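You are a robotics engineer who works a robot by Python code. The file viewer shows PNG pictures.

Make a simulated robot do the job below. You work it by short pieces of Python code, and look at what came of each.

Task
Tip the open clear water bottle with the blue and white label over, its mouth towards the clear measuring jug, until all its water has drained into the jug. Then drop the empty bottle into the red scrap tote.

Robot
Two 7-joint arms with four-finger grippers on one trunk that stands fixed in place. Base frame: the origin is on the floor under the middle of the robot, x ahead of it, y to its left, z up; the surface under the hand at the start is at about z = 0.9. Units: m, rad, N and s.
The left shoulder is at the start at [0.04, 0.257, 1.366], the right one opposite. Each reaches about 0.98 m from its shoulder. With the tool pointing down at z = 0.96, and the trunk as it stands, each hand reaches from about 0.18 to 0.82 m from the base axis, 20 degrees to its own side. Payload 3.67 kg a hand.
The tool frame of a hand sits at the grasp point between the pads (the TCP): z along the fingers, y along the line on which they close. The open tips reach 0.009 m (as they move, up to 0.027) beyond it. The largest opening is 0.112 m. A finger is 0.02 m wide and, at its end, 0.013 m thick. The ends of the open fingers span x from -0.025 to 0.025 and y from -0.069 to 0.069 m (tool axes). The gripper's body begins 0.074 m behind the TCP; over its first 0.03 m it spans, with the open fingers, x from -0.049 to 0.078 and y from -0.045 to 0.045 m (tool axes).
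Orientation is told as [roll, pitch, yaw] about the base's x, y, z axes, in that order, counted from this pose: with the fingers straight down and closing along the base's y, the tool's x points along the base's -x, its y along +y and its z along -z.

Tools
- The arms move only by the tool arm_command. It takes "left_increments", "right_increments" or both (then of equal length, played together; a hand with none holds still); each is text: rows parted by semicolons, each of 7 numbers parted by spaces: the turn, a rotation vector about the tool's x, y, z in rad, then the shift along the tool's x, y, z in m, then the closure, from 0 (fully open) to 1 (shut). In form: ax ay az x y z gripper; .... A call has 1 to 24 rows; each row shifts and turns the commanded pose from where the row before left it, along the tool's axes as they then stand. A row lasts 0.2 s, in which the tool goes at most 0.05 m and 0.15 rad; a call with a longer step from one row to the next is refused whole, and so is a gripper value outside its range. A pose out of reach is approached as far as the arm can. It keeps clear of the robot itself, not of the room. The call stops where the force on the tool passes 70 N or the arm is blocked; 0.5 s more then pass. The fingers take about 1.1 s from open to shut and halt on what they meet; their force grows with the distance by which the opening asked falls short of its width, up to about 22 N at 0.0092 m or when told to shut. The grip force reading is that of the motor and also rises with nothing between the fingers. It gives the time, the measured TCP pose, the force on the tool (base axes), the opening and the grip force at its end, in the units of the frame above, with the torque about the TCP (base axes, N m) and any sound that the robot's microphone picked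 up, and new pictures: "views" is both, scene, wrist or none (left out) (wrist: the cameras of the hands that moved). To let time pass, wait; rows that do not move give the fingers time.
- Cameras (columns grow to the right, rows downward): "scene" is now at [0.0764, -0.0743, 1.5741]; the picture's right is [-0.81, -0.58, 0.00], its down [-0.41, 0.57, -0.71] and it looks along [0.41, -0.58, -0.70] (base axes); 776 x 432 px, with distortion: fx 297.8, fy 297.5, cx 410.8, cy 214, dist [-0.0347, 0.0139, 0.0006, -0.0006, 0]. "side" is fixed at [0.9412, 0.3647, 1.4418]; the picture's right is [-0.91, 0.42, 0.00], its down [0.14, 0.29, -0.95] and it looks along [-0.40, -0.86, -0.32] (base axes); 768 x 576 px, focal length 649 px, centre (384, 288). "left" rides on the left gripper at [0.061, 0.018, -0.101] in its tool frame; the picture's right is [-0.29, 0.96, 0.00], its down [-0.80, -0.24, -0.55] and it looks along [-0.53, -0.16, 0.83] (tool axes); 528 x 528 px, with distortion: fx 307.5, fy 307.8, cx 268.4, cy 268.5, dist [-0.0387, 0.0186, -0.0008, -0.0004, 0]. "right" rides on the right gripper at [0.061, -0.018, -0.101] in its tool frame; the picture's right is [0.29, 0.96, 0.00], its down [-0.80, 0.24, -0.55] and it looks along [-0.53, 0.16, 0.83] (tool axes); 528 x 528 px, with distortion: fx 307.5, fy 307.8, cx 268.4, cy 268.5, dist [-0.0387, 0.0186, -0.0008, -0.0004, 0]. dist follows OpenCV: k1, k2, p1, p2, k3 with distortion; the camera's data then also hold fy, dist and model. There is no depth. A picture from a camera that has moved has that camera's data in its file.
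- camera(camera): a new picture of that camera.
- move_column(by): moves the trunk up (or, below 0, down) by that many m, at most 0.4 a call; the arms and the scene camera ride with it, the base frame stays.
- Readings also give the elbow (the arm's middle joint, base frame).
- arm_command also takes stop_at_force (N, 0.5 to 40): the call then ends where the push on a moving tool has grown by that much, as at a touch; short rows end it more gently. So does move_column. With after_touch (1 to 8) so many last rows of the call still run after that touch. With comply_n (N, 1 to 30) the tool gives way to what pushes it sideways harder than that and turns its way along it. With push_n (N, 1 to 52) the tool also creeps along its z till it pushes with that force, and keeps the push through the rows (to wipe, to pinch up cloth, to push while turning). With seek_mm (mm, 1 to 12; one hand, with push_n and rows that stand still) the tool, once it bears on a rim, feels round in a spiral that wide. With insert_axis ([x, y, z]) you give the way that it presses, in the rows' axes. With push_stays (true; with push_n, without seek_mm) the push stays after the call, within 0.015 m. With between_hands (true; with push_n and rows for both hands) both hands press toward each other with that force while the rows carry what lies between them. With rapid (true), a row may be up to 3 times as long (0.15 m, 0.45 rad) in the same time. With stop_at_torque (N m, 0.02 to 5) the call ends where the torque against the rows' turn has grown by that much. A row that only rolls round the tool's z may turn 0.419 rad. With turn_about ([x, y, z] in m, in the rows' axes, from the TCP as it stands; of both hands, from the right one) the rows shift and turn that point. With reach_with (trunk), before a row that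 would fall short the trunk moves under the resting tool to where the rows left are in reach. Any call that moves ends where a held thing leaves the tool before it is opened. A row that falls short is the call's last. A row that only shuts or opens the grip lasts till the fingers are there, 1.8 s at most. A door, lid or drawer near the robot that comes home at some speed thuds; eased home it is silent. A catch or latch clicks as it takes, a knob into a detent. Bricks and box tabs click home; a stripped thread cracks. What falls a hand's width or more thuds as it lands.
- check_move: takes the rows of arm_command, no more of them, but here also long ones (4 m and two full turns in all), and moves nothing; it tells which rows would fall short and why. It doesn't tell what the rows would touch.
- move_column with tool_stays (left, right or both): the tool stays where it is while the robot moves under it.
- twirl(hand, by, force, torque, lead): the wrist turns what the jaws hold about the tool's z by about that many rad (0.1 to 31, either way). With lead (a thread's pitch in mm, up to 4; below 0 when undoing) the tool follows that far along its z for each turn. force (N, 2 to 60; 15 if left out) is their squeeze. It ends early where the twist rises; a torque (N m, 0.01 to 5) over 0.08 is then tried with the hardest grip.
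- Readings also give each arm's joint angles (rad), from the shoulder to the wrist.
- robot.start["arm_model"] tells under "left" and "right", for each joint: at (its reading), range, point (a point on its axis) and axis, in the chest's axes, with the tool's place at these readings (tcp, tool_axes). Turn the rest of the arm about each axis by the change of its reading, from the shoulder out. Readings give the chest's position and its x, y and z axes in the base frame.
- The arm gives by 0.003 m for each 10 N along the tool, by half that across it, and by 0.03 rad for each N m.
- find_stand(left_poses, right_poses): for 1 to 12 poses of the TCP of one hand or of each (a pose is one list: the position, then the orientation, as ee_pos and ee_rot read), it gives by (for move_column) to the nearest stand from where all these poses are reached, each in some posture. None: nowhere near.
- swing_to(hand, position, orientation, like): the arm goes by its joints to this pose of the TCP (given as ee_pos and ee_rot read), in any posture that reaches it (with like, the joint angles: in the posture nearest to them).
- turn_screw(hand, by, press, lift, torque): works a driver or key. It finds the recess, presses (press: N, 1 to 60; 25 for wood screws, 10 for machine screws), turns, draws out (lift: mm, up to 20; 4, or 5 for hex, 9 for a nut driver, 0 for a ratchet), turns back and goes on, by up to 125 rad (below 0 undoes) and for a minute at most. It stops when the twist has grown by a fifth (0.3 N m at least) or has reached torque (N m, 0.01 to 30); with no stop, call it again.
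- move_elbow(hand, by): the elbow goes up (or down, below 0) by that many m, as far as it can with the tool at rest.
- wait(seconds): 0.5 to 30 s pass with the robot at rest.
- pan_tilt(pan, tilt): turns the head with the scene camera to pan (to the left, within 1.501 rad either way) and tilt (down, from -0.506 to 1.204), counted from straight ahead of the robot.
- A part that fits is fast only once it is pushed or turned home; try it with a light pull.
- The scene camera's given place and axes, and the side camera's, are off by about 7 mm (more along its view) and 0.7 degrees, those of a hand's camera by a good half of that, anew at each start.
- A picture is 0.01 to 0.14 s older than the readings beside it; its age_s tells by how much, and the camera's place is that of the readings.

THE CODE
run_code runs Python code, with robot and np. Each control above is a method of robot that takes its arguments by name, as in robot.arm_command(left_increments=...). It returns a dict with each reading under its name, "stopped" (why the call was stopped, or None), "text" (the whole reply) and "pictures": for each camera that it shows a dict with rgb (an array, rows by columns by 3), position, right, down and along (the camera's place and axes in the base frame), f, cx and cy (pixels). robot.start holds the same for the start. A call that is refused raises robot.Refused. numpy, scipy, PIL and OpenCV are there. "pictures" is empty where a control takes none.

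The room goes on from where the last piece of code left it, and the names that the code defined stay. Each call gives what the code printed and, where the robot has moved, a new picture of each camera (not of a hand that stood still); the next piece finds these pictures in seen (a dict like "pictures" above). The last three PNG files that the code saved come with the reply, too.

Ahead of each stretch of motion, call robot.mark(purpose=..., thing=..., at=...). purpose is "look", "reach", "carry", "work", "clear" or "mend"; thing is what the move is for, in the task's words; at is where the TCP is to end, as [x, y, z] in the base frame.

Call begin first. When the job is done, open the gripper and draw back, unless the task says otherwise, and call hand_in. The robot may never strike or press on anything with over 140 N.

Request:
begin()

```text
The code runs in /workdir/runs/start0.
clock: 0.0
left_ee_pos: [0.4271, -0.0571, 1.3366]
left_ee_rot: [0.004, 0.002, 0.001]
left_wrist_force: [-0.8, -0.6, 0.2]
left_torque: [0.01, 0.01, 0.0]
left_grip_width: 0.1121
left_grip_force: 0.0
left_joint angles: [1.778, 0.291, -1.311, 1.765, -1.307, 1.838, -1.607]
left_elbow: [0.3763, 0.3279, 1.4467]
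right_ee_pos: [0.3538, -0.4673, 1.2949]
right_ee_rot: [0.002, 0.002, 0.0]
right_wrist_force: [0.0, -0.3, -0.8]
right_torque: [0.01, 0.01, 0.02]
right_grip_width: 0.1123
right_grip_force: 0.0
right_joint angles: [0.777, 1.991, -0.51, 2.194, -1.152, 1.639, -2.761]
right_elbow: [-0.0307, -0.5818, 1.4789]
trunk travel left (down, up): [-0.486, 0.028]
chest position: [0.0044, -0.0027, 1.3656]
chest axes: [[1.0, -0.0002, -0.0034], [0.0002, 1.0, 0.0021], [0.0034, -0.0021, 1.0]]
head pan, tilt: [-0.948, 0.778]
at 0 s; pictures: scene, right, left, side
```

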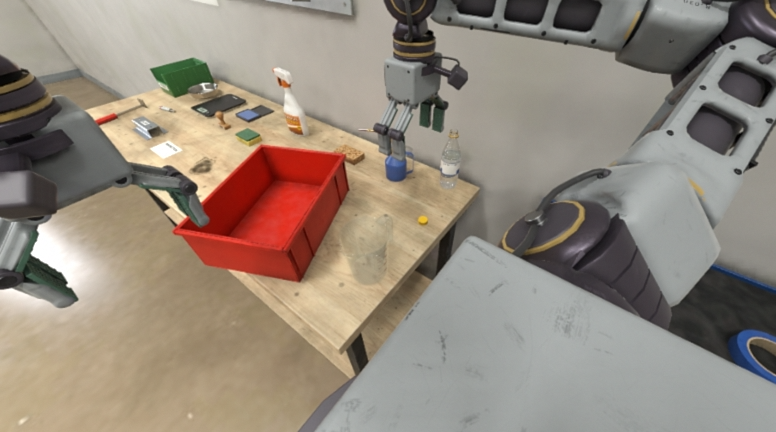

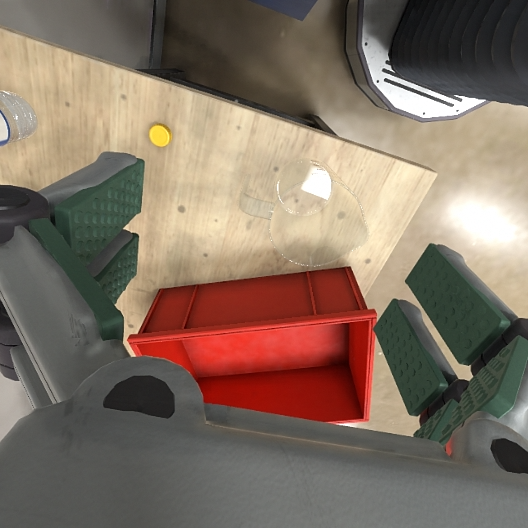

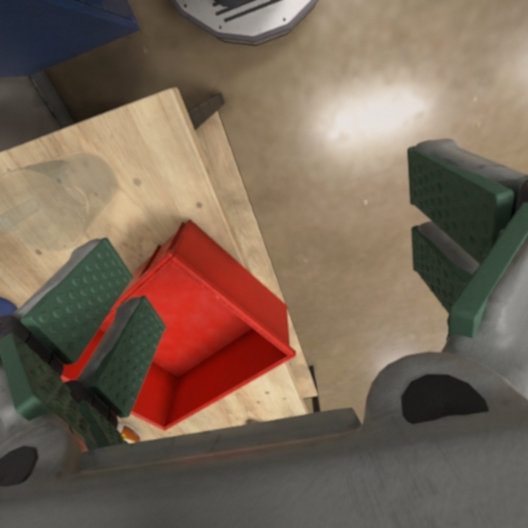

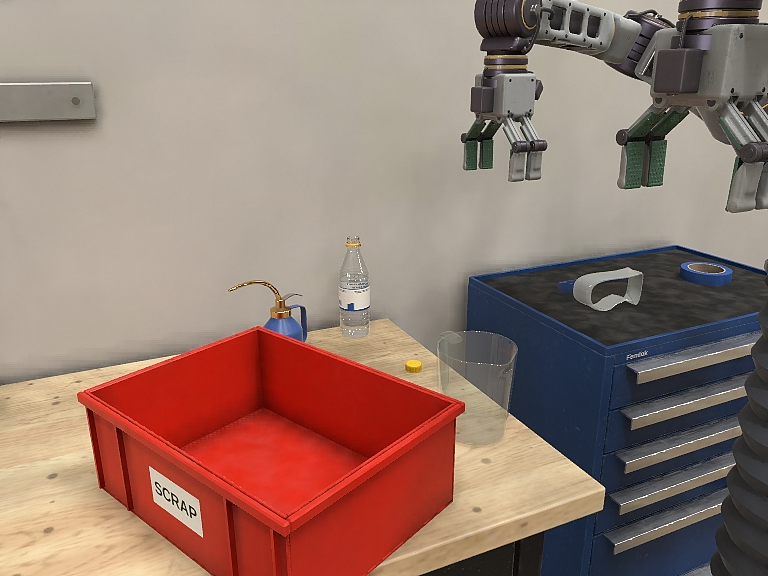

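```python
import cv2, json
from PIL import Image
S=robot.start
print(S.keys())
for k,v in S['pictures'].items():
    print(k,{a:(b if a!='rgb' else b.shape) for a,b in v.items()})
print(S['arm_model'])
def crop(p,box,s,name):
    im=Image.fromarray(p['rgb'] if isinstance(p,dict) else p).crop(box)
    im=im.resize((int(im.width*s),int(im.height*s)),Image.BICUBIC); im.save(name)
P=S['pictures']
crop(P['side'],(200,210,560,480),3,'a.png')
crop(P['scene'],(320,100,500,310),5,'b.png')
crop(P['right'],(0,50,440,330),2.5,'c.png')
```

```text
dict_keys(['stopped', 'text', 'clock', 'left_ee_pos', 'left_ee_rot', 'left_wrist_force', 'left_torque', 'left_grip_width', 'left_grip_force', 'left_joint angles', 'left_elbow', 'right_ee_pos', 'right_ee_rot', 'right_wrist_force', 'right_torque', 'right_grip_width', 'right_grip_force', 'right_joint angles', 'right_elbow', 'trunk travel left (down, up)', 'chest position', 'chest axes', 'head pan, tilt', 'pictures', 'arm_model'])
scene {'position': array([ 0.0764, -0.0743,  1.5741]), 'right': array([-0.8122, -0.5834,  0.0016]), 'down': array([-0.4122,  0.572 , -0.7092]), 'along': array([ 0.4128, -0.5767, -0.705 ]), 'f': 297.8, 'cx': 410.8, 'cy': 214.0, 'fy': 297.5, 'dist': array([-0.0347,  0.0139,  0.0006, -0.0006,  0.    ]), 'model': 'radial', 'age_s': 0.107, 'rgb': (432, 776, 3)}
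right {'position': array([ 0.2931, -0.4849,  1.3956]), 'right': array([-2.864e-01,  9.581e-01,  3.000e-04]), 'down': array([0.798 , 0.2384, 0.5536]), 'along': array([ 0.5303,  0.1588, -0.8328]), 'f': 307.5, 'cx': 268.4, 'cy': 268.5, 'fy': 307.8, 'dist': array([-0.0387,  0.0186, -0.0008, -0.0004,  0.    ]), 'model': 'radial', 'age_s': 0.108, 'rgb': (528, 528, 3)}
left {'position': array([ 0.3637, -0.0392,  1.4376]), 'right': array([2.872e-01, 9.578e-01, 1.000e-04]), 'down': array([ 0.7985, -0.2395,  0.5524]), 'along': array([ 0.5292, -0.1586, -0.8336]), 'f': 307.5, 'cx': 268.4, 'cy': 268.5, 'fy': 307.8, 'dist': array([-0.0387,  0.0186, -0.0008, -0.0004,  0.    ]), 'model': 'radial', 'age_s': 0.083, 'rgb': (528, 528, 3)}
side {'position': array([0.9412, 0.3647, 1.4418]), 'right': array([-0.9058,  0.4236,  0.    ]), 'down': array([ 0.1351,  0.2889, -0.9478]), 'along': array([-0.4015, -0.8585, -0.319 ]), 'f': 648.6, 'cx': 384.0, 'cy': 288.0, 'age_s': 0.104, 'rgb': (576, 768, 3)}
{'left': {'at': [1.77867, 0.29182, -1.31092, 1.76453, -1.30708, 1.83801, -1.6071], 'range': [[-1.15192, 2.96706], [-0.40143, 2.56563], [-2.56563, 2.56563], [0.03491, 2.51327], [-2.86234, 2.86234], [-2.00713, 2.00713], [-3.00197, 3.00197]], 'point': [[0.0354, 0.1839, 0.0007], [0.0354, 0.2594, 0.0005], [0.1341, 0.2897, 0.0216], [0.3716, 0.3307, 0.0809], [0.4069, 0.2109, 0.1234], [0.416, -0.0507, 0.196], [0.4163, -0.0509, 0.141]], 'axis': [[0.0, -1.0, 0.0021], [-0.2096, 0.002, 0.9778], [-0.9365, -0.288, -0.2002], [0.2749, -0.2481, -0.9289], [-0.0336, 0.9631, -0.2671], [0.9993, 0.0363, 0.0054], [-0.0055, 0.0031, 1.0]], 'slides': [False, False, False, False, False, False, False], 'tcp': [0.4173, -0.0514, -0.0255], 'tool_axes': [[-1.0, 0.0, -0.0055], [0.0, 1.0, -0.0031], [0.0055, -0.0031, -1.0]]}, 'right':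 {'at': [0.77632, 1.99125, -0.50946, 2.19353, -1.15122, 1.63817, -2.76059], 'range': [[-1.15192, 2.96706], [-0.40143, 2.56563], [-2.56563, 2.56563], [0.03491, 2.51327], [-2.86234, 2.86234], [-2.00713, 2.00713], [-3.00197, 3.00197]], 'point': [[0.0354, -0.1783, 0.0014], [0.0354, -0.2537, 0.0016], [0.0051, -0.3499, 0.0324], [-0.0353, -0.5808, 0.1139], [0.0932, -0.5611, 0.1363], [0.3447, -0.4603, 0.1557], [0.345, -0.4605, 0.1007]], 'axis': [[0.0, -1.0, 0.0021], [-0.7111, -0.0014, -0.7031], [-0.287, -0.9123, 0.2921], [-0.2136, 0.3582, 0.9089], [0.9259, 0.3708, 0.0714], [-0.3715, 0.9284, -0.0049], [0.0056, -0.003, -1.0]], 'slides': [False, False, False, False, False, False, False], 'tcp': [0.346, -0.461, -0.0658], 'tool_axes': [[-1.0, 0.0003, -0.0056], [0.0004, 1.0, -0.003], [0.0056, -0.003, -1.0]]}}
at 0 s; pictures: a.png, b.png, c.png
```

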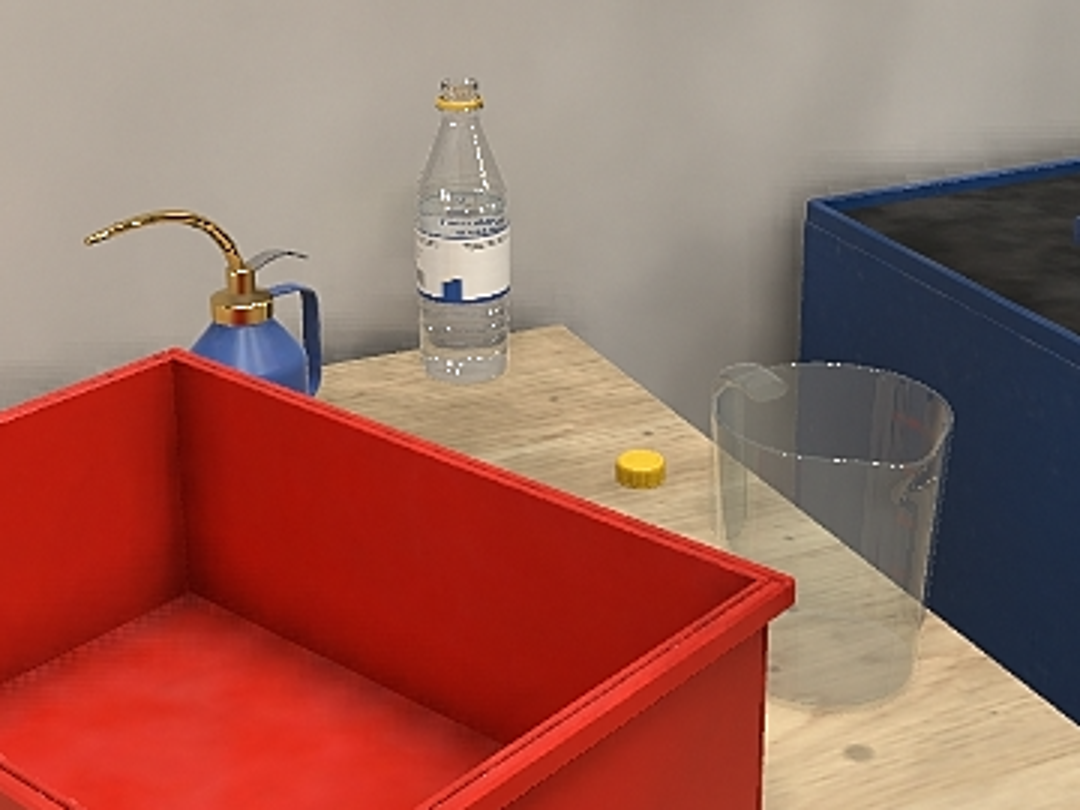

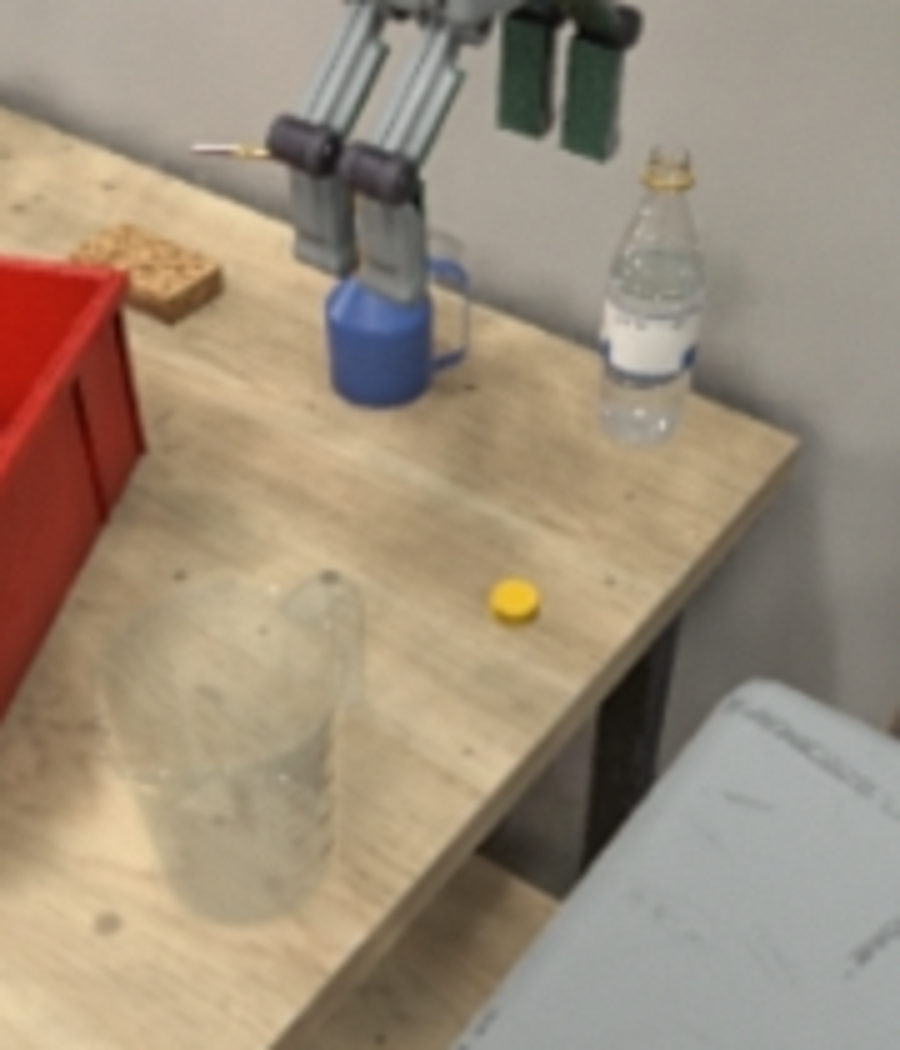

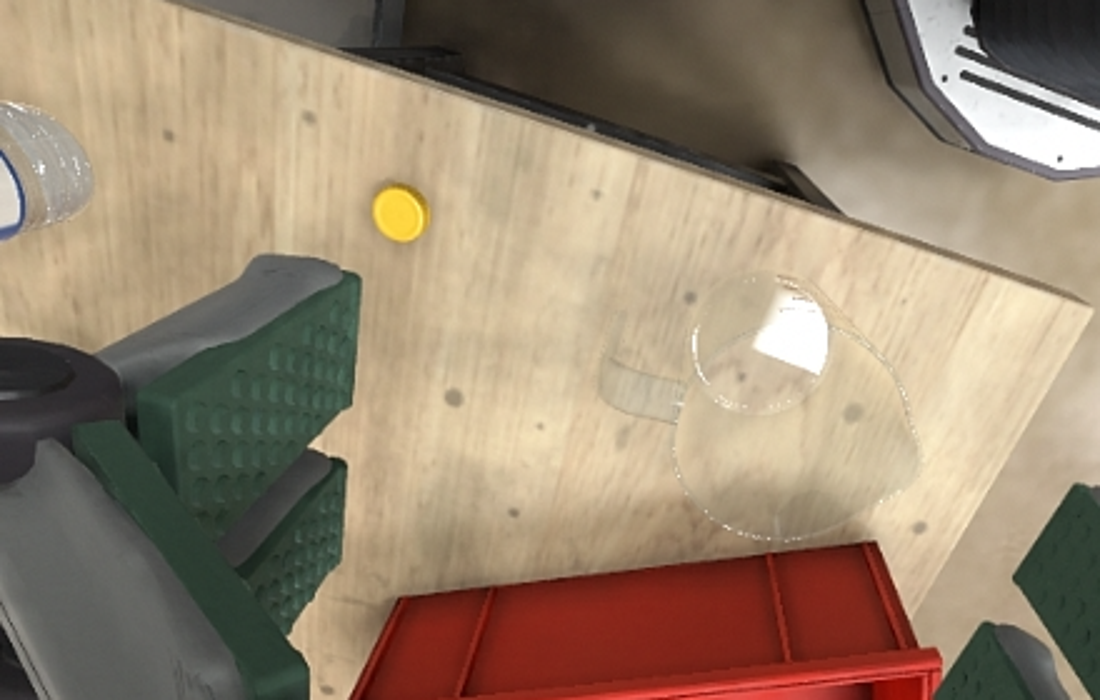

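```python
from scipy.spatial.transform import Rotation as Rot
from scipy.optimize import least_squares
np.set_printoptions(precision=4,suppress=True,linewidth=150)
def K(p): return np.array([[p['f'],0,p['cx']],[0,p.get('fy',p['f']),p['cy']],[0,0,1.]])
def D(p): return np.array(p.get('dist',np.zeros(5)),float)
def RC(p): return np.array([p['right'],p['down'],p['along']])
def ray(p,uv):
    n=cv2.undistortPoints(np.array([[uv]],float),K(p),D(p))[0,0]
    d=RC(p).T@np.array([n[0],n[1],1]); return np.array(p['position']),d/np.linalg.norm(d)
def proj(p,X):
    X=np.atleast_2d(np.array(X,float)); c=(X-p['position'])@RC(p).T
    return cv2.projectPoints(c,np.zeros(3),np.zeros(3),K(p),D(p))[0][:,0]
def onz(p,uv,z):
    o,d=ray(p,uv); return o+d*(z-o[2])/d[2]
def tri(obs):
    A=np.zeros((3,3));b=np.zeros(3)
    for p,uv in obs:
        o,d=ray(p,uv);M=np.eye(3)-np.outer(d,d);A+=M;b+=M@o
    X=np.linalg.solve(A,b)
    return X,[np.round(proj(p,X)[0]-uv,1) for p,uv in obs]
sd,sc,rt,lf=P['side'],P['scene'],P['right'],P['left']
print('cap',tri([(sd,(413.3,363.7)),(sc,(422.8,219.6)),(rt,(159.6,135.6))]))
print('farcorner',tri([(sd,(388.3,318.3)),(sc,(479.8,187.6))]))
print('nearcorner',tri([(sd,(605,487)),(sc,(337,349)),(rt,(436.5,172.5)),(lf,(177,87))]))
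print('mouth',tri([(sd,(353.2,237.3)),(sc,(454,130.6))]))
print('ring',tri([(sd,(353.2,244)),(sc,(453.6,135.2))]))
print('base',tri([(sd,(355,331.5)),(sc,(448.2,184))]))
print('jug base',tri([(sd,(479.3,434)),(sc,(370,271)),(rt,(304.5,187.5))]))
print('jug rim',tri([(sd,(477.3,347)),(sc,(365.5,235)),(rt,(314,224))]))
crop(sd,(560,440,640,530),8,'a.png');crop(sc,(160,130,380,370),4,'b.png');crop(sd,(60,310,480,576),2.5,'c.png')
```

```text
cap (array([ 0.4198, -0.6146,  0.917 ]), [array([1.3, 1. ]), array([-0.5, -0.6]), array([-1.2, -0.6])])
farcorner (array([ 0.3499, -0.8733,  0.9054]), [array([0.6, 0.9]), array([ 0. , -0.7])])
nearcorner (array([ 0.3516, -0.1834,  0.9044]), [array([1.8, 1.3]), array([0.4, 1.2]), array([1. , 0.4]), array([-2. ,  3.5])])
mouth (array([ 0.4521, -0.8264,  1.1154]), [array([0.6, 1.3]), array([ 0., -1.])])
ring (array([ 0.4518, -0.8265,  1.1005]), [array([0.8, 1.6]), array([-0. , -1.2])])
base (array([ 0.4507, -0.8253,  0.9072]), [array([1.1, 1.6]), array([ 0. , -1.2])])
jug base (array([ 0.4325, -0.3799,  0.9035]), [array([-2.4, -1.4]), array([-1. ,  0.5]), array([ 1. , -2.5])])
jug rim (array([ 0.4336, -0.3857,  1.0472]), [array([1.2, 0. ]), array([-1.3, -0.4]), array([-1.5, -1.7])])
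at 0 s; pictures: a.png, b.png, c.png
```

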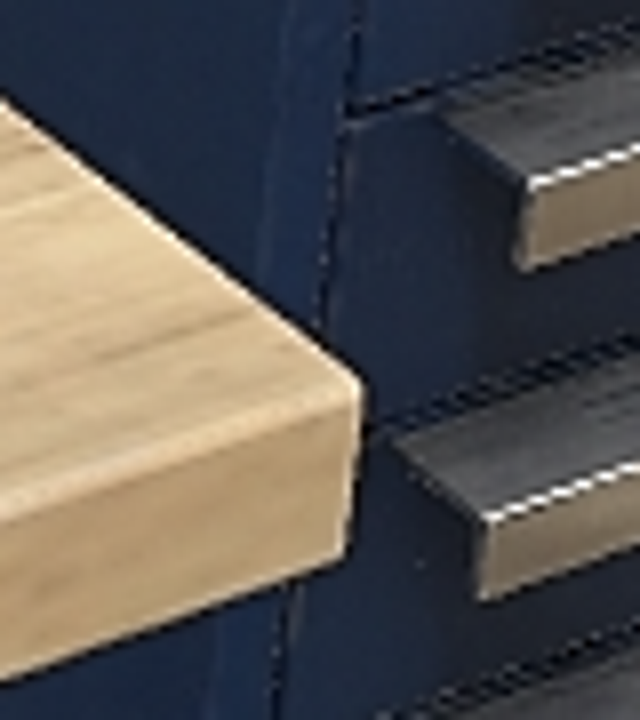

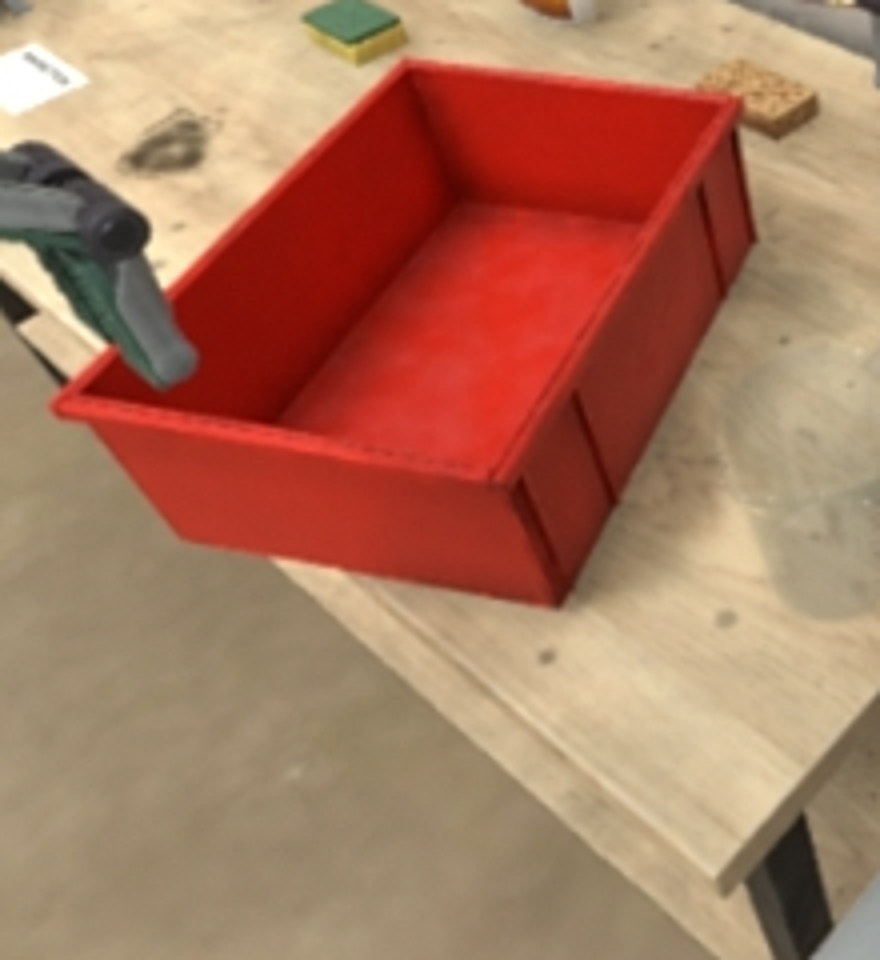

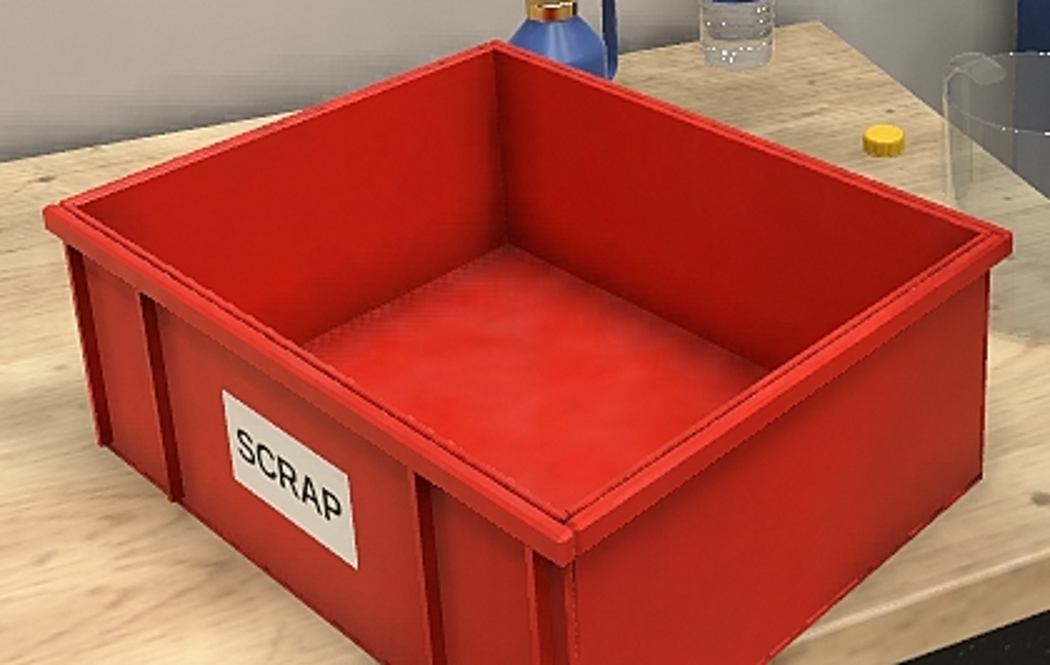

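```python
tote=[]
for n,o in [('A',[(sd,(465,403)),(sc,(285.5,251)),(rt,(376,311)),(lf,(176,252))]),('B',[(sd,(258.4,326)),(sc,(345,154)),(rt,(128,338))]),('C',[(sd,(77.5,393.2)),(sc,(261,145)),(lf,(164,429))]),('D',[(sd,(289,522)),(sc,(173,232)),(lf,(296,354))])]:
    r=tri(o);print(n,r);tote.append(r[0])
tote=np.array(tote);print(tote.mean(0))
print('oil tip',tri([(sd,(228.7,290.5)),(sc,(358.5,129.7))]))
print('oil base', onz(sc,(396,174),0.905), 'handle',tri([(sd,(303.5,306.5)),(sc,(411.5,153.5))]))
# cabinet
for uv in [(469,277),(678,245),(607,347),(750,315)]:
  print(uv,[onz(sd,uv,z) for z in (0.9,0.95,1.0)])
print('tape',tri([(sd,(706,267)),(sc,(769,352))]))
for uv in [(0,385),(170,357),(388,318)]: print(onz(sd,uv,0.905))
for uv in [(220,81),(330,127),(480,187)]: print(onz(sc,uv,0.905))
print(onz(sc,(60,80),0),onz(sc,(80,76),0))
print('bottle width',(510-417)/3/648.6*np.dot(np.array([.451,-.826,1.0])-sd['position'],sd['along']))
crop(sd,(320,225,390,345),9,'a.png');crop(sd,(420,315,540,455),7,'b.png');crop(rt,(230,145,390,285),6,'c.png')
```

```text
A (array([ 0.5442, -0.2416,  1.0472]), [array([1.7, 1.9]), array([-1.6,  1.1]), array([-1. ,  0.9]), array([-3.7,  0.9])])
B (array([ 0.7109, -0.6003,  1.0481]), [array([1.5, 1.2]), array([-0.6,  0. ]), array([-2.1,  0.7])])
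C (array([ 0.9813, -0.4828,  1.0452]), [array([0.5, 0.4]), array([ 0.3, -0.4]), array([ 0.6, -0.1])])
D (array([ 0.8102, -0.1209,  1.0482]), [array([0.2, 0.5]), array([-0.6,  0.5]), array([-0.9,  0.5])])
[ 0.7617 -0.3614  1.0472]
oil tip (array([ 0.7364, -0.6985,  1.0823]), [array([0.5, 0.9]), array([-0. , -0.5])])
oil base [ 0.6347 -0.7599  0.905 ] handle (array([ 0.5796, -0.7807,  1.0034]), [array([-0.1, -0.2]), array([0. , 0.2])])
(469, 277) [array([ 0.0067, -1.0803,  0.9   ]), array([ 0.0929, -0.9469,  0.95  ]), array([ 0.1792, -0.8136,  1.    ])]
(678, 245) [array([-0.7953, -1.0855,  0.9   ]), array([-0.6351, -0.9516,  0.95  ]), array([-0.4748, -0.8178,  1.    ])]
(607, 347) [array([ 0.0044, -0.5533,  0.9   ]), array([ 0.0909, -0.4686,  0.95  ]), array([ 0.1773, -0.3839,  1.    ])]
(750, 315) [array([-0.4297, -0.5534,  0.9   ]), array([-0.3032, -0.4687,  0.95  ]), array([-0.1767, -0.384 ,  1.    ])]
tape (array([-0.349 , -0.6297,  1.0077]), [array([-1. , -0.5]), array([0.5, 1.4])])
[ 1.1218 -0.8774  0.905 ]
[ 0.8283 -0.8724  0.905 ]
[ 0.3482 -0.8818  0.905 ]
[ 2.0458 -0.8718  0.905 ]
[ 1.0937 -0.8632  0.905 ]
[ 0.3493 -0.8737  0.905 ]
[ 6.5937 -0.6538  0.    ] [ 6.5687 -0.8699  0.    ]
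bottle width 0.06499989045636757
at 0 s; pictures: a.png, b.png, c.png
```

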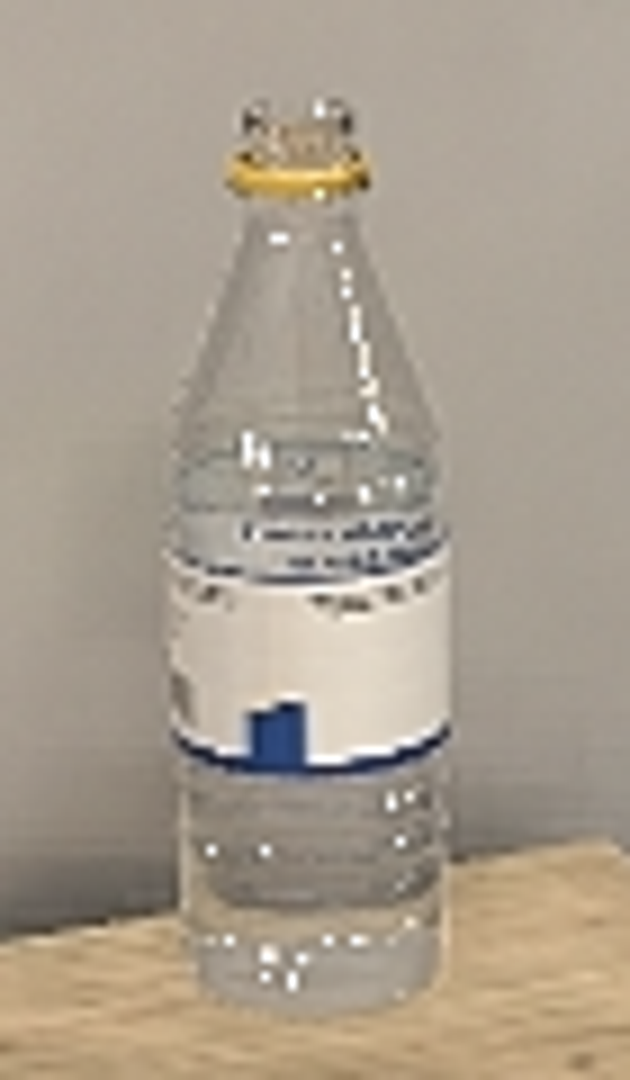

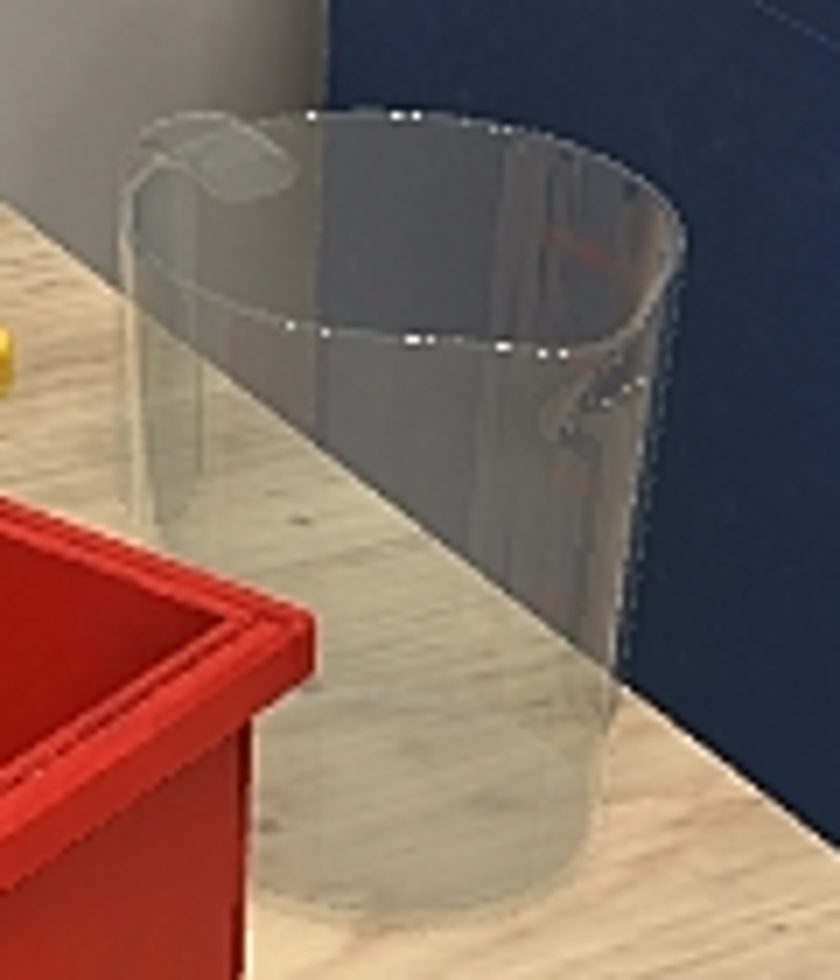

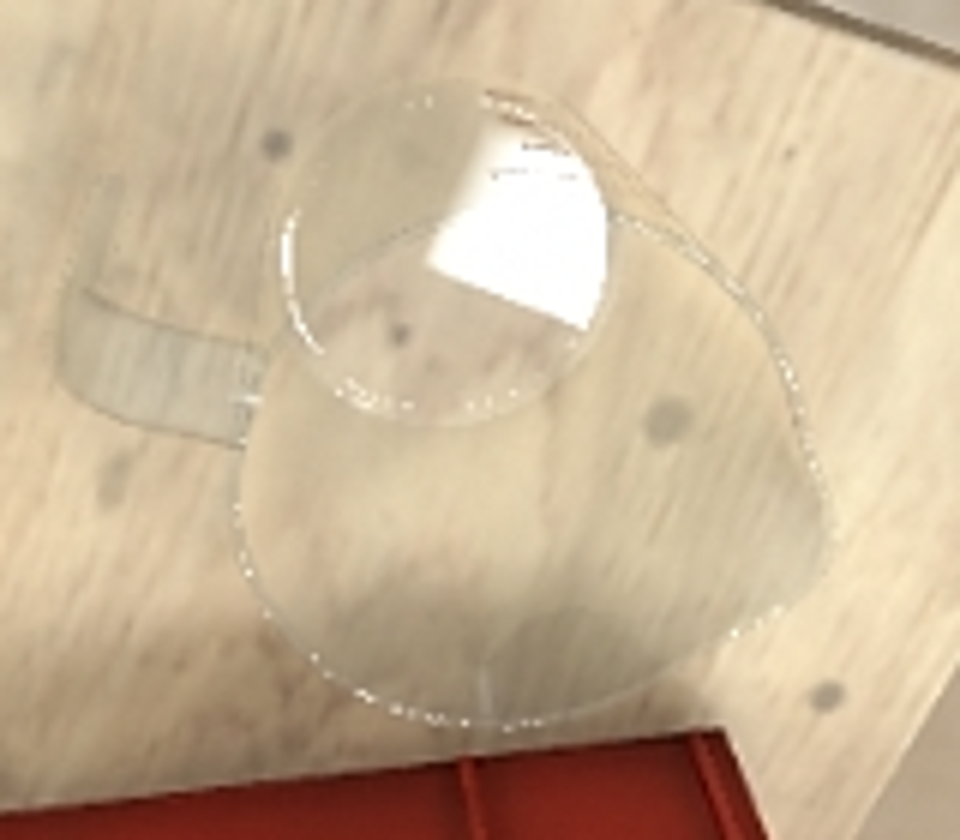

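```python
AM=S['arm_model']['right']; lo,hi=np.array(AM['range']).T
state=S
def fk(q,st=None,full=False):
    st=st or state
    R=np.eye(3);t=np.zeros(3);pts=[]
    for i in range(7):
        p=np.array(AM['point'][i]);a=np.array(AM['axis'][i]);a/=np.linalg.norm(a)
        pts.append(R@p+t)
        Ri=Rot.from_rotvec(a*(q[i]-AM['at'][i])).as_matrix()
        t=t+R@(p-Ri@p);R=R@Ri
    C=np.array(st['chest axes']).T;c=np.array(st['chest position'])
    pos=C@(R@np.array(AM['tcp'])+t)+c; Rt=C@R@np.array(AM['tool_axes']).T
    if full: return pos,Rt,np.array(pts)@C.T+c
    return pos,Rt
R0=np.diag([-1.,1,-1])
def rpy2R(r): return Rot.from_euler('xyz',r).as_matrix()@R0
def R2rpy(R): return Rot.from_matrix(R@R0.T).as_euler('xyz')
q0=np.array(S['right_joint angles']);print(fk(q0,full=True))
def ik(p,R,qs,w=0.02,ez=None):
    def f(q):
        a,b,pts=fk(q,full=True)
        r=[(a-p)*10,Rot.from_matrix(b@R.T).as_rotvec()*2,w*(q-qs)]
        if ez is not None: r.append([(pts[3][2]-ez)*1.0])
        return np.concatenate(r)
    s=least_squares(f,np.clip(qs,lo+.01,hi-.01),bounds=(lo,hi)); return s.x,np.linalg.norm(s.fun[:6])
def Rg(az,pit):
    az,pit=np.radians([az,pit]);z=np.array([np.cos(az)*np.cos(pit),np.sin(az)*np.cos(pit),-np.sin(pit)])
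    x=np.array([0,0,1.])-z*z[2];x/=np.linalg.norm(x);return np.array([x,np.cross(z,x),z]).T
B=np.array([0.451,-0.826,0.98])
rng=np.random.default_rng(0)
for ez in (1.15,1.25,1.35):
  for qs in ([0.6,0.8,-0.5,1.2,0.4,-1,-1.5],[0.6,0.8,-0.5,1.2,-2.5,1,1.5]):
    q,e=ik(B,Rg(-68,15),np.array(qs),ez=ez);print(ez,q,round(e,4),fk(q,full=True)[2][[3,5]].ravel())
# jug rim
pts=[(240,510),(247,572),(315,658),(400,709),(520,724),(620,217),(700,255),(770,345),(258,400),(330,280)]
J=np.array([onz(rt,(230+u/6-.42,145+v/6-.42),1.047) for u,v in pts])
s=least_squares(lambda c:np.linalg.norm(J[:,:2]-c[:2],axis=1)-c[2],[.43,-.38,.05]);print(s.x,s.fun)
print('spout',onz(rt,(230+832/6,145+550/6),1.047),'handle',onz(rt,(230+65/6,145+340/6),1.035))
```

```text
(array([ 0.3499, -0.4637,  1.2976]), array([[-1.    , -0.0002,  0.0017],
       [-0.0003,  1.    , -0.0017],
       [-0.0017, -0.0017, -1.    ]]), array([[ 0.0398, -0.181 ,  1.3665],
       [ 0.0398, -0.2564,  1.3665],
       [ 0.0095, -0.3527,  1.3972],
       [-0.0306, -0.5838,  1.4783],
       [ 0.0979, -0.5641,  1.5003],
       [ 0.3495, -0.4633,  1.5191],
       [ 0.3496, -0.4634,  1.4641]]))
1.15 [-0.335   0.8882  0.1818  1.4916 -0.4818 -0.9714 -1.4561] 0.0005 [-0.0017 -0.5329  1.151   0.3709 -0.6276  1.0374]
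1.15 [ 1.6602  1.2865 -2.5656  1.4075 -2.8623  1.1739  2.3642] 0.3541 [ 0.1571 -0.5889  1.3498  0.4158 -0.6225  1.0454]
1.25 [-0.3281  1.2668 -0.1986  1.4915 -0.2579 -1.0946 -1.0911] 0.0008 [ 0.0339 -0.5899  1.251   0.371  -0.6276  1.0374]
1.25 [ 1.663   1.289  -2.5656  1.4094 -2.8623  1.1726  2.3611] 0.354 [ 0.1563 -0.5892  1.35    0.4157 -0.6226  1.0462]
1.35 [ 0.8746  1.4728 -1.6643  1.4927 -0.0732 -1.1351 -0.8153] 0.0026 [ 0.0887 -0.6031  1.3216  0.3707 -0.6277  1.0378]
1.35 [ 1.6657  1.2914 -2.5656  1.4113 -2.8623  1.1714  2.3581] 0.3539 [ 0.1556 -0.5895  1.3503  0.4156 -0.6227  1.047 ]
[ 0.437  -0.3803  0.0585] [-0.0008  0.0009 -0.0004  0.0002  0.0005  0.0005  0.0003 -0.0011 -0.0013  0.0012]
spout [ 0.4316 -0.3095  1.047 ] handle [ 0.4378 -0.477   1.035 ]
at 0 s; pictures: none, as the robot has not moved
```

```python
print('wall plate',tri([(sd,(95,119)),(sc,(352,15))]))
# rough hand model: (point in tool frame, radius)
HS=[]
for sx in(-1,1):
  for sy in(-1,1):
    for z,y in((0.002,0.062),(-0.02,0.064),(-0.04,0.068),(-0.06,0.05)): HS.append(([sx*0.016,sy*y,z],0.012))
for z in(-0.11,-0.14): HS.append(([0,0,z],0.055))
HS+= [([0.065,-0.018,-0.11],0.035),([0,0,-0.18],0.05),([0,0,-0.22],0.06)]
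HP=np.array([h[0] for h in HS]);HR=np.array([h[1] for h in HS])
JC=np.array([0.435,-0.382]);JR=0.058;JZ=1.047
def dcyl(X,c,r,zt):
    dr=np.linalg.norm(X[:,:2]-c,axis=1)-r;dz=X[:,2]-zt
    return np.hypot(np.maximum(dr,0),np.maximum(dz,0))+np.minimum(np.maximum(dr,dz),0)
def dwall(X,a,b,zt):
    a=np.array(a[:2]);b=np.array(b[:2]);t=np.clip((X[:,:2]-a)@(b-a)/((b-a)@(b-a)),0,1)
    return np.hypot(np.linalg.norm(X[:,:2]-a-t[:,None]*(b-a),axis=1),np.maximum(X[:,2]-zt,0))
def clear(p,R,X=None,r=None):
    if X is None: X=p+HP@R.T;r=HR
    d=dict(wall=X[:,1]+0.88,table=X[:,2]-0.905,bottle=dcyl(X,B[:2],.033,1.116),jug=dcyl(X,JC,JR,JZ),hdl=dwall(X,[.436,-.44],[.438,-.47],1.037)-.011,
      oil=np.minimum(dwall(X,[.58,-.78],[.74,-.70],1.09),dcyl(X,[.635,-.76],.04,1.0)),
      tote=np.min([dwall(X,tote[i],tote[(i+1)%4],1.036)-.012 for i in range(4)],0))
    return {k:round(float((v-r).min()),3) for k,v in d.items()}
RG=Rg(-68,12)
pre=B-RG[:,2]*0.115+np.array([0,0,0.01])
qp,e=ik(pre,RG,np.array([-0.2,1.3,-0.3,1.7,-0.3,-1.2,-1.1]),ez=1.26);print(pre,qp,e)
for s in np.linspace(0,1,11):
    p,R,pts=fk(q0+(qp-q0)*s,full=True);print(round(s,1),p,R[:,2],clear(p,R))
print(clear(B,RG))
```

```text
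wall plate (array([ 0.9037, -0.8949,  1.3593]), [array([0.4, 1. ]), array([-0.1, -0.6])])
[ 0.4089 -0.7217  1.0139] [-0.732   1.2269  0.132   1.8799 -0.3462 -1.3824 -1.1091] 0.00045507035219635137
0.0 [ 0.3499 -0.4637  1.2976] [ 0.0017 -0.0017 -1.    ] {'wall': 0.336, 'table': 0.378, 'bottle': 0.32, 'jug': 0.237, 'hdl': 0.248, 'oil': 0.379, 'tote': 0.322}
0.1 [ 0.4153 -0.4061  1.2731] [ 0.1633  0.236  -0.958 ] {'wall': 0.362, 'table': 0.336, 'bottle': 0.344, 'jug': 0.197, 'hdl': 0.198, 'oil': 0.375, 'tote': 0.266}
0.2 [ 0.4739 -0.3551  1.2619] [ 0.3179  0.4525 -0.8332] {'wall': 0.365, 'table': 0.308, 'bottle': 0.375, 'jug': 0.166, 'hdl': 0.17, 'oil': 0.39, 'tote': 0.212}
0.3 [ 0.528  -0.3226  1.2604] [ 0.479   0.5952 -0.6453] {'wall': 0.366, 'table': 0.295, 'bottle': 0.385, 'jug': 0.153, 'hdl': 0.184, 'oil': 0.4, 'tote': 0.168}
0.4 [ 0.5776 -0.3178  1.2607] [ 0.6506  0.6237 -0.4334] {'wall': 0.365, 'table': 0.285, 'bottle': 0.355, 'jug': 0.16, 'hdl': 0.192, 'oil': 0.384, 'tote': 0.144}
0.5 [ 0.619  -0.3451  1.2529] [ 0.8184  0.5196 -0.2457] {'wall': 0.361, 'table': 0.276, 'bottle': 0.325, 'jug': 0.155, 'hdl': 0.194, 'oil': 0.352, 'tote': 0.133}
0.6 [ 0.6441 -0.4024  1.2289] [ 0.9486  0.2917 -0.1231] {'wall': 0.353, 'table': 0.258, 'bottle': 0.295, 'jug': 0.148, 'hdl': 0.148, 'oil': 0.295, 'tote': 0.116}
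0.7 [ 0.6423 -0.4821  1.1858] [ 0.9962 -0.0244 -0.0842] {'wall': 0.319, 'table': 0.227, 'bottle': 0.269, 'jug': 0.102, 'hdl': 0.097, 'oil': 0.2, 'tote': 0.084}
0.8 [ 0.6039 -0.5715  1.1277] [ 0.9207 -0.3727 -0.116 ] {'wall': 0.236, 'table': 0.18, 'bottle': 0.179, 'jug': 0.059, 'hdl': 0.052, 'oil': 0.125, 'tote': 0.053}
0.9 [ 0.5248 -0.656   1.0655] [ 0.7045 -0.6875 -0.1764] {'wall': 0.165, 'table': 0.125, 'bottle': 0.083, 'jug': 0.039, 'hdl': 0.031, 'oil': 0.109, 'tote': 0.112}
1.0 [ 0.4089 -0.7217  1.0139] [ 0.3663 -0.907  -0.2078] {'wall': 0.118, 'table': 0.077, 'bottle': 0.079, 'jug': 0.059, 'hdl': 0.053, 'oil': 0.123, 'tote': 0.231}
{'wall': 0.014, 'table': 0.043, 'bottle': 0.017, 'jug': 0.135, 'hdl': 0.099, 'oil': 0.063, 'tote': 0.243}
at 0 s; pictures: none, as the robot has not moved
```

```python
pre=B-RG[:,2]*0.11+np.array([0,0,0.055])
qp,e=ik(pre,RG,np.array([-0.2,1.3,-0.3,1.7,-0.3,-1.2,-1.1]),ez=1.28);print(pre,qp,e)
m={}
for s in np.linspace(0,1,31):
    p,R=fk(q0+(qp-q0)*s)
    for k,v in clear(p,R).items(): m[k]=min(m.get(k,9),v)
print(m)
assert min(m.values())>0.05
robot.mark(purpose="reach",thing="open clear water bottle",at=B.tolist())
state=robot.swing_to(hand="right",position=pre.tolist(),orientation=R2rpy(RG).tolist(),like=qp.tolist())
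print(state['text'],R2rpy(RG))
```

```text
[ 0.4107 -0.7262  1.0579] [ 1.9335  1.7631 -2.5656  1.9588 -0.1932 -1.4133 -1.0363] 0.005296655281311055
{'wall': 0.113, 'table': 0.121, 'bottle': 0.038, 'jug': 0.074, 'hdl': 0.069, 'oil': 0.103, 'tote': 0.13}
Traceback (most recent call last):
  File "code6", line 9, in <module>
    assert min(m.values())>0.05
           ^^^^^^^^^^^^^^^^^^^^
AssertionError
at 0 s; pictures: none, as the robot has not moved
```

```python
H=0.21
prof=np.array([[0,.0125],[.014,.0135],[.017,.0165],[.021,.0165],[.026,.0125],[.082,.031],[.095,.0325],[H,.0325]])
g=np.mgrid[0:H:.002,-.033:.033:.002,-.033:.033:.002].reshape(3,-1).T
ins=g[np.hypot(g[:,1],g[:,2])<np.interp(g[:,0],[0,.026,.082,.095,H],[.011,.011,.030,.032,.032])]
print('vol',len(ins)*8e-3,'water',(ins[:,0]>H-.12).sum()*8e-3)
for th in range(50,125,5):
    t=np.radians(th);z=-ins[:,0]*np.cos(t)-ins[:,1]*np.sin(t);print(th,round((z<-.011*np.sin(t)).sum()*8e-3),end='; ')
print()
ez_=np.array([0,0,1.])
def pourpose(th,az,back,h,Lm=0.135):
    d=np.array([-np.sin(np.radians(az)),np.cos(np.radians(az)),0]);t=np.radians(th)
    Rt=Rot.from_rotvec(np.cross(ez_,d)*t).as_matrix()
    lip=np.r_[JC,JZ+h]-d*back
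    return lip-Rt@(d*.0125+ez_*Lm),Rt@Rg(az,12)
qp,e=ik(pre,RG,np.array([-0.7,1.1,0.2,1.9,-0.35,-1.4,-1.1]),ez=1.24);print(qp,e)
for az in (0,25):
  q=qp
  path=[(B,RG),(B+[0,0.03,0.06],RG),(np.array([.47,-.7,1.05]),Rg(-40,12)),(np.array([.48,-.62,1.05]),Rg(-10,12)),pourpose(20,az,.14,.11)]+[pourpose(t,az,.028,.03) for t in(60,75,90,110,130)]
  for p,R in path:
    q,e=ik(p,R,q);print(az,p,q,round(e,3),fk(q,full=True)[2][3],clear(p,R)['jug'])
m={}
for s in np.linspace(0,1,31):
    p,R=fk(q0+(qp-q0)*s)
    for k,v in clear(p,R).items(): m[k]=min(m.get(k,9),v)
print(m)
```

```text
vol 498.40000000000003 water 383.008
50 493; 55 492; 60 490; 65 484; 70 467; 75 431; 80 355; 85 245; 90 140; 95 39; 100 3; 105 0; 110 0; 115 0; 120 0; 
[-0.7883  1.1037  0.3425  1.9573 -0.3607 -1.342  -1.2988] 0.00012383673229995573
0 [ 0.451 -0.826  0.98 ] [-0.3488  1.0214  0.0371  1.4735 -0.4801 -1.0386 -1.2668] 0.0 [ 0.0077 -0.5568  1.184 ] 0.135
0 [ 0.451 -0.796  1.04 ] [-0.4938  1.0511  0.2085  1.6832 -0.3889 -1.1463 -1.3802] 0.0 [-0.0124 -0.5648  1.2029] 0.11
0 [ 0.47 -0.7   1.05] [-0.8255  0.9722  0.4452  1.92   -0.5329 -0.7344 -1.4001] 0.0 [-0.0776 -0.5546  1.2186] 0.111
0 [ 0.48 -0.62  1.05] [-0.8746  0.8238  0.5612  1.9371 -0.6788 -0.0958 -1.4695] 0.0 [-0.1163 -0.526   1.2005] 0.094
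0 [ 0.435  -0.5799  1.0344] [-0.8915  0.6049  0.5969  2.0128 -0.8998  0.1056 -1.7776] 0.0 [-0.1604 -0.4712  1.1706] 0.061
0 [ 0.435  -0.5332  1.0203] [-0.9096  0.629   0.4081  2.0781 -1.55   -0.2475 -1.8803] 0.001 [-0.1604 -0.4736  1.1732] 0.023
0 [ 0.435  -0.5436  1.0541] [-0.9389  0.6325  0.4683  2.1205 -1.5204 -0.2671 -2.1391] 0.0 [-0.165  -0.476   1.1809] 0.028
0 [ 0.435  -0.545   1.0895] [-0.9724  0.6416  0.5211  2.1729 -1.4931 -0.2945 -2.3969] 0.0 [-0.1692 -0.4796  1.1901] 0.033
0 [ 0.435  -0.5326  1.1349] [-1.0177  0.6574  0.5762  2.2526 -1.4707 -0.336  -2.7371] 0.0 [-0.1736 -0.4851  1.2029] 0.04
0 [ 0.435  -0.5054  1.1734] [-0.7959  0.3406  0.594   2.3357 -1.7577 -0.0141 -3.002 ] 0.002 [-0.1739 -0.3909  1.1198] 0.047
25 [ 0.451 -0.826  0.98 ] [-0.3488  1.0214  0.0371  1.4735 -0.4801 -1.0386 -1.2668] 0.0 [ 0.0077 -0.5568  1.184 ] 0.135
25 [ 0.451 -0.796  1.04 ] [-0.4938  1.0511  0.2085  1.6832 -0.3889 -1.1463 -1.3802] 0.0 [-0.0124 -0.5648  1.2029] 0.11
25 [ 0.47 -0.7   1.05] [-0.8255  0.9722  0.4452  1.92   -0.5329 -0.7344 -1.4001] 0.0 [-0.0776 -0.5546  1.2186] 0.111
25 [ 0.48 -0.62  1.05] [-0.8746  0.8238  0.5612  1.9371 -0.6788 -0.0958 -1.4695] 0.0 [-0.1163 -0.526   1.2005] 0.094
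25 [ 0.5186 -0.5614  1.0344] [-0.5896  0.8459  0.4505  1.6718 -0.7132  0.5709 -1.9429] 0.0 [-0.0598 -0.5289  1.1654] 0.061
25 [ 0.4989 -0.519   1.0203] [-0.5532  0.5359  0.4832  1.8117 -0.956   0.5231 -2.6093] 0.0 [-0.0906 -0.4488  1.1009] 0.023
25 [ 0.5033 -0.5285  1.0541] [-0.5235  0.4999  0.5388  1.8454 -1.0125  0.5448 -2.7995] 0.0 [-0.0864 -0.4394  1.0923] 0.028
25 [ 0.5039 -0.5297  1.0895] [-0.4978  0.4599  0.5888  1.8942 -1.0622  0.5704 -2.9945] 0.0 [-0.0832 -0.4285  1.0839] 0.033
25 [ 0.4986 -0.5185  1.1349] [-0.2265  0.1265  0.7792  2.0184 -1.5682  0.9257 -3.002 ] 0.146 [-0.0155 -0.3233  1.0244] 0.04
25 [ 0.4871 -0.4938  1.1734] [-0.576   0.4608  0.6552  2.2146 -1.5716  0.4456 -3.002 ] 0.423 [-0.1055 -0.4304  1.0959] 0.047
{'wall': 0.114, 'table': 0.121, 'bottle': 0.053, 'jug': 0.063, 'hdl': 0.057, 'oil': 0.112, 'tote': 0.092}
at 0 s; pictures: none, as the robot has not moved
```

```python
keys=[('pre',pre,RG),('grasp',B,RG),('mid',np.array([.47,-.68,1.05]),Rg(-35,12))]
for az in (0,20):
    keys+=[(f'{az}/{t}',*pourpose(t,az,.028,.03)) for t in (60,130)]
for n,p,R in keys:
    print(n)
    for ez in (1.25,1.3,1.35,1.4,1.45):
        sols=[]
        for k in range(10):
            qs=np.array([rng.uniform(-1,2.5),rng.uniform(1,2),rng.uniform(-2.4,1),1.9,-1,-1,-1.5])
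            q,e=ik(p,R,qs,w=0.001,ez=ez);el=fk(q,full=True)[2][3]
            if e<.003 and abs(el[2]-ez)<.005 and not any(np.abs(q-s).max()<.1 for s in sols): sols.append(q);print('  ',np.round(q,2),np.round(el,2))
```

```text
pre
   [-0.82  1.14  0.35  1.96 -0.34 -1.35 -1.27] [-0.04 -0.58  1.25]
   [-1.02  1.3   0.44  1.96 -0.24 -1.4  -1.11] [-0.01 -0.6   1.3 ]
   [ 1.47  1.69 -2.16  1.96 -0.13 -1.43 -0.94] [ 0.02 -0.61  1.35]
   [-0.17  1.74 -0.65  1.96 -0.01 -1.44 -0.76] [ 0.07 -0.61  1.4 ]
   [ 1.73 -0.05  2.4   1.96  0.72 -0.87  0.64] [ 0.39 -0.26  1.4 ]
   [-0.62  1.96 -0.36  1.96  0.14 -1.43 -0.53] [ 0.14 -0.59  1.45]
grasp
   [-0.27  1.27 -0.28  1.47 -0.31 -1.13 -1.03] [ 0.04 -0.59  1.25]
   [ 1.28  0.03  2.15  1.47 -2.28  0.57 -2.34] [ 0.37 -0.29  1.25]
   [ 0.32  1.44 -1.07  1.47 -0.17 -1.17 -0.84] [ 0.08 -0.6   1.3 ]
   [ 1.6   0.33  2.53  1.47 -2.44  0.85 -2.76] [ 0.37 -0.39  1.35]
mid
   [-0.96  1.05  0.49  1.95 -0.59 -0.71 -1.27] [-0.08 -0.57  1.25]
   [ 1.96  1.94 -2.56  1.95 -0.61 -0.8  -1.07] [-0.05 -0.59  1.3 ]
   [-1.15  1.19  0.57  1.95 -0.61 -0.79 -1.09] [-0.05 -0.59  1.3 ]
   [ 1.51  1.79 -2.23  1.95 -0.59 -0.9  -0.88] [-0.01 -0.6   1.35]
   [ 0.4   1.75 -1.26  1.95 -0.55 -1.   -0.68] [ 0.04 -0.61  1.4 ]
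   [-0.43  1.92 -0.6   1.95 -0.48 -1.12 -0.45] [ 0.11 -0.59  1.45]
0/60
   [ 1.43  1.78 -2.41  2.08 -1.21 -0.96 -1.64] [-0.01 -0.6   1.35]
   [ 1.6   0.07  2.54  2.08  0.02 -1.91 -0.45] [ 0.39 -0.3   1.35]
   [-0.32  1.76 -0.82  2.08 -1.07 -1.2  -1.52] [ 0.07 -0.61  1.4 ]
0/130
   [ 1.8   2.21 -2.42  2.34 -1.37 -0.67 -2.99] [-0.14 -0.55  1.3 ]
   [ 1.58 -0.33  2.29  2.34  0.45 -2.   -1.18] [ 0.38 -0.17  1.35]
   [ 1.54  2.07 -2.26  2.34 -1.31 -0.83 -2.94] [-0.11 -0.58  1.35]
   [ 1.15  1.97 -1.96  2.34 -1.25 -1.   -2.87] [-0.06 -0.59  1.4 ]
   [ 0.55  1.94 -1.47  2.34 -1.17 -1.19 -2.79] [-0.01 -0.6   1.45]
20/60
   [ 1.29 -0.14  2.19  1.87  0.14 -1.99 -0.1 ] [ 0.37 -0.23  1.25]
   [ 1.37  1.7  -2.27  1.87 -1.69 -0.75 -1.19] [ 0.02 -0.61  1.35]
   [-0.53  1.78 -0.55  1.87 -1.47 -1.   -1.19] [ 0.09 -0.6   1.4 ]
20/130
   [ 2.06  2.23 -2.46  2.13 -2.35 -0.38 -2.  ] [-0.12 -0.55  1.25]
   [-1.08  0.91  0.68  2.13 -2.35 -0.38 -2.  ] [-0.12 -0.55  1.25]
   [ 1.85  2.1  -2.36  2.13 -2.05 -0.5  -2.22] [-0.11 -0.57  1.3 ]
   [ 1.56  1.99 -2.17  2.13 -1.85 -0.65 -2.32] [-0.08 -0.59  1.35]
   [ 1.09  1.91 -1.81  2.13 -1.69 -0.81 -2.37] [-0.04 -0.6   1.4 ]
   [ 0.44  1.91 -1.3   2.13 -1.55 -1.   -2.39] [ 0.01 -0.6   1.45]
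at 0 s; pictures: none, as the robot has not moved
```

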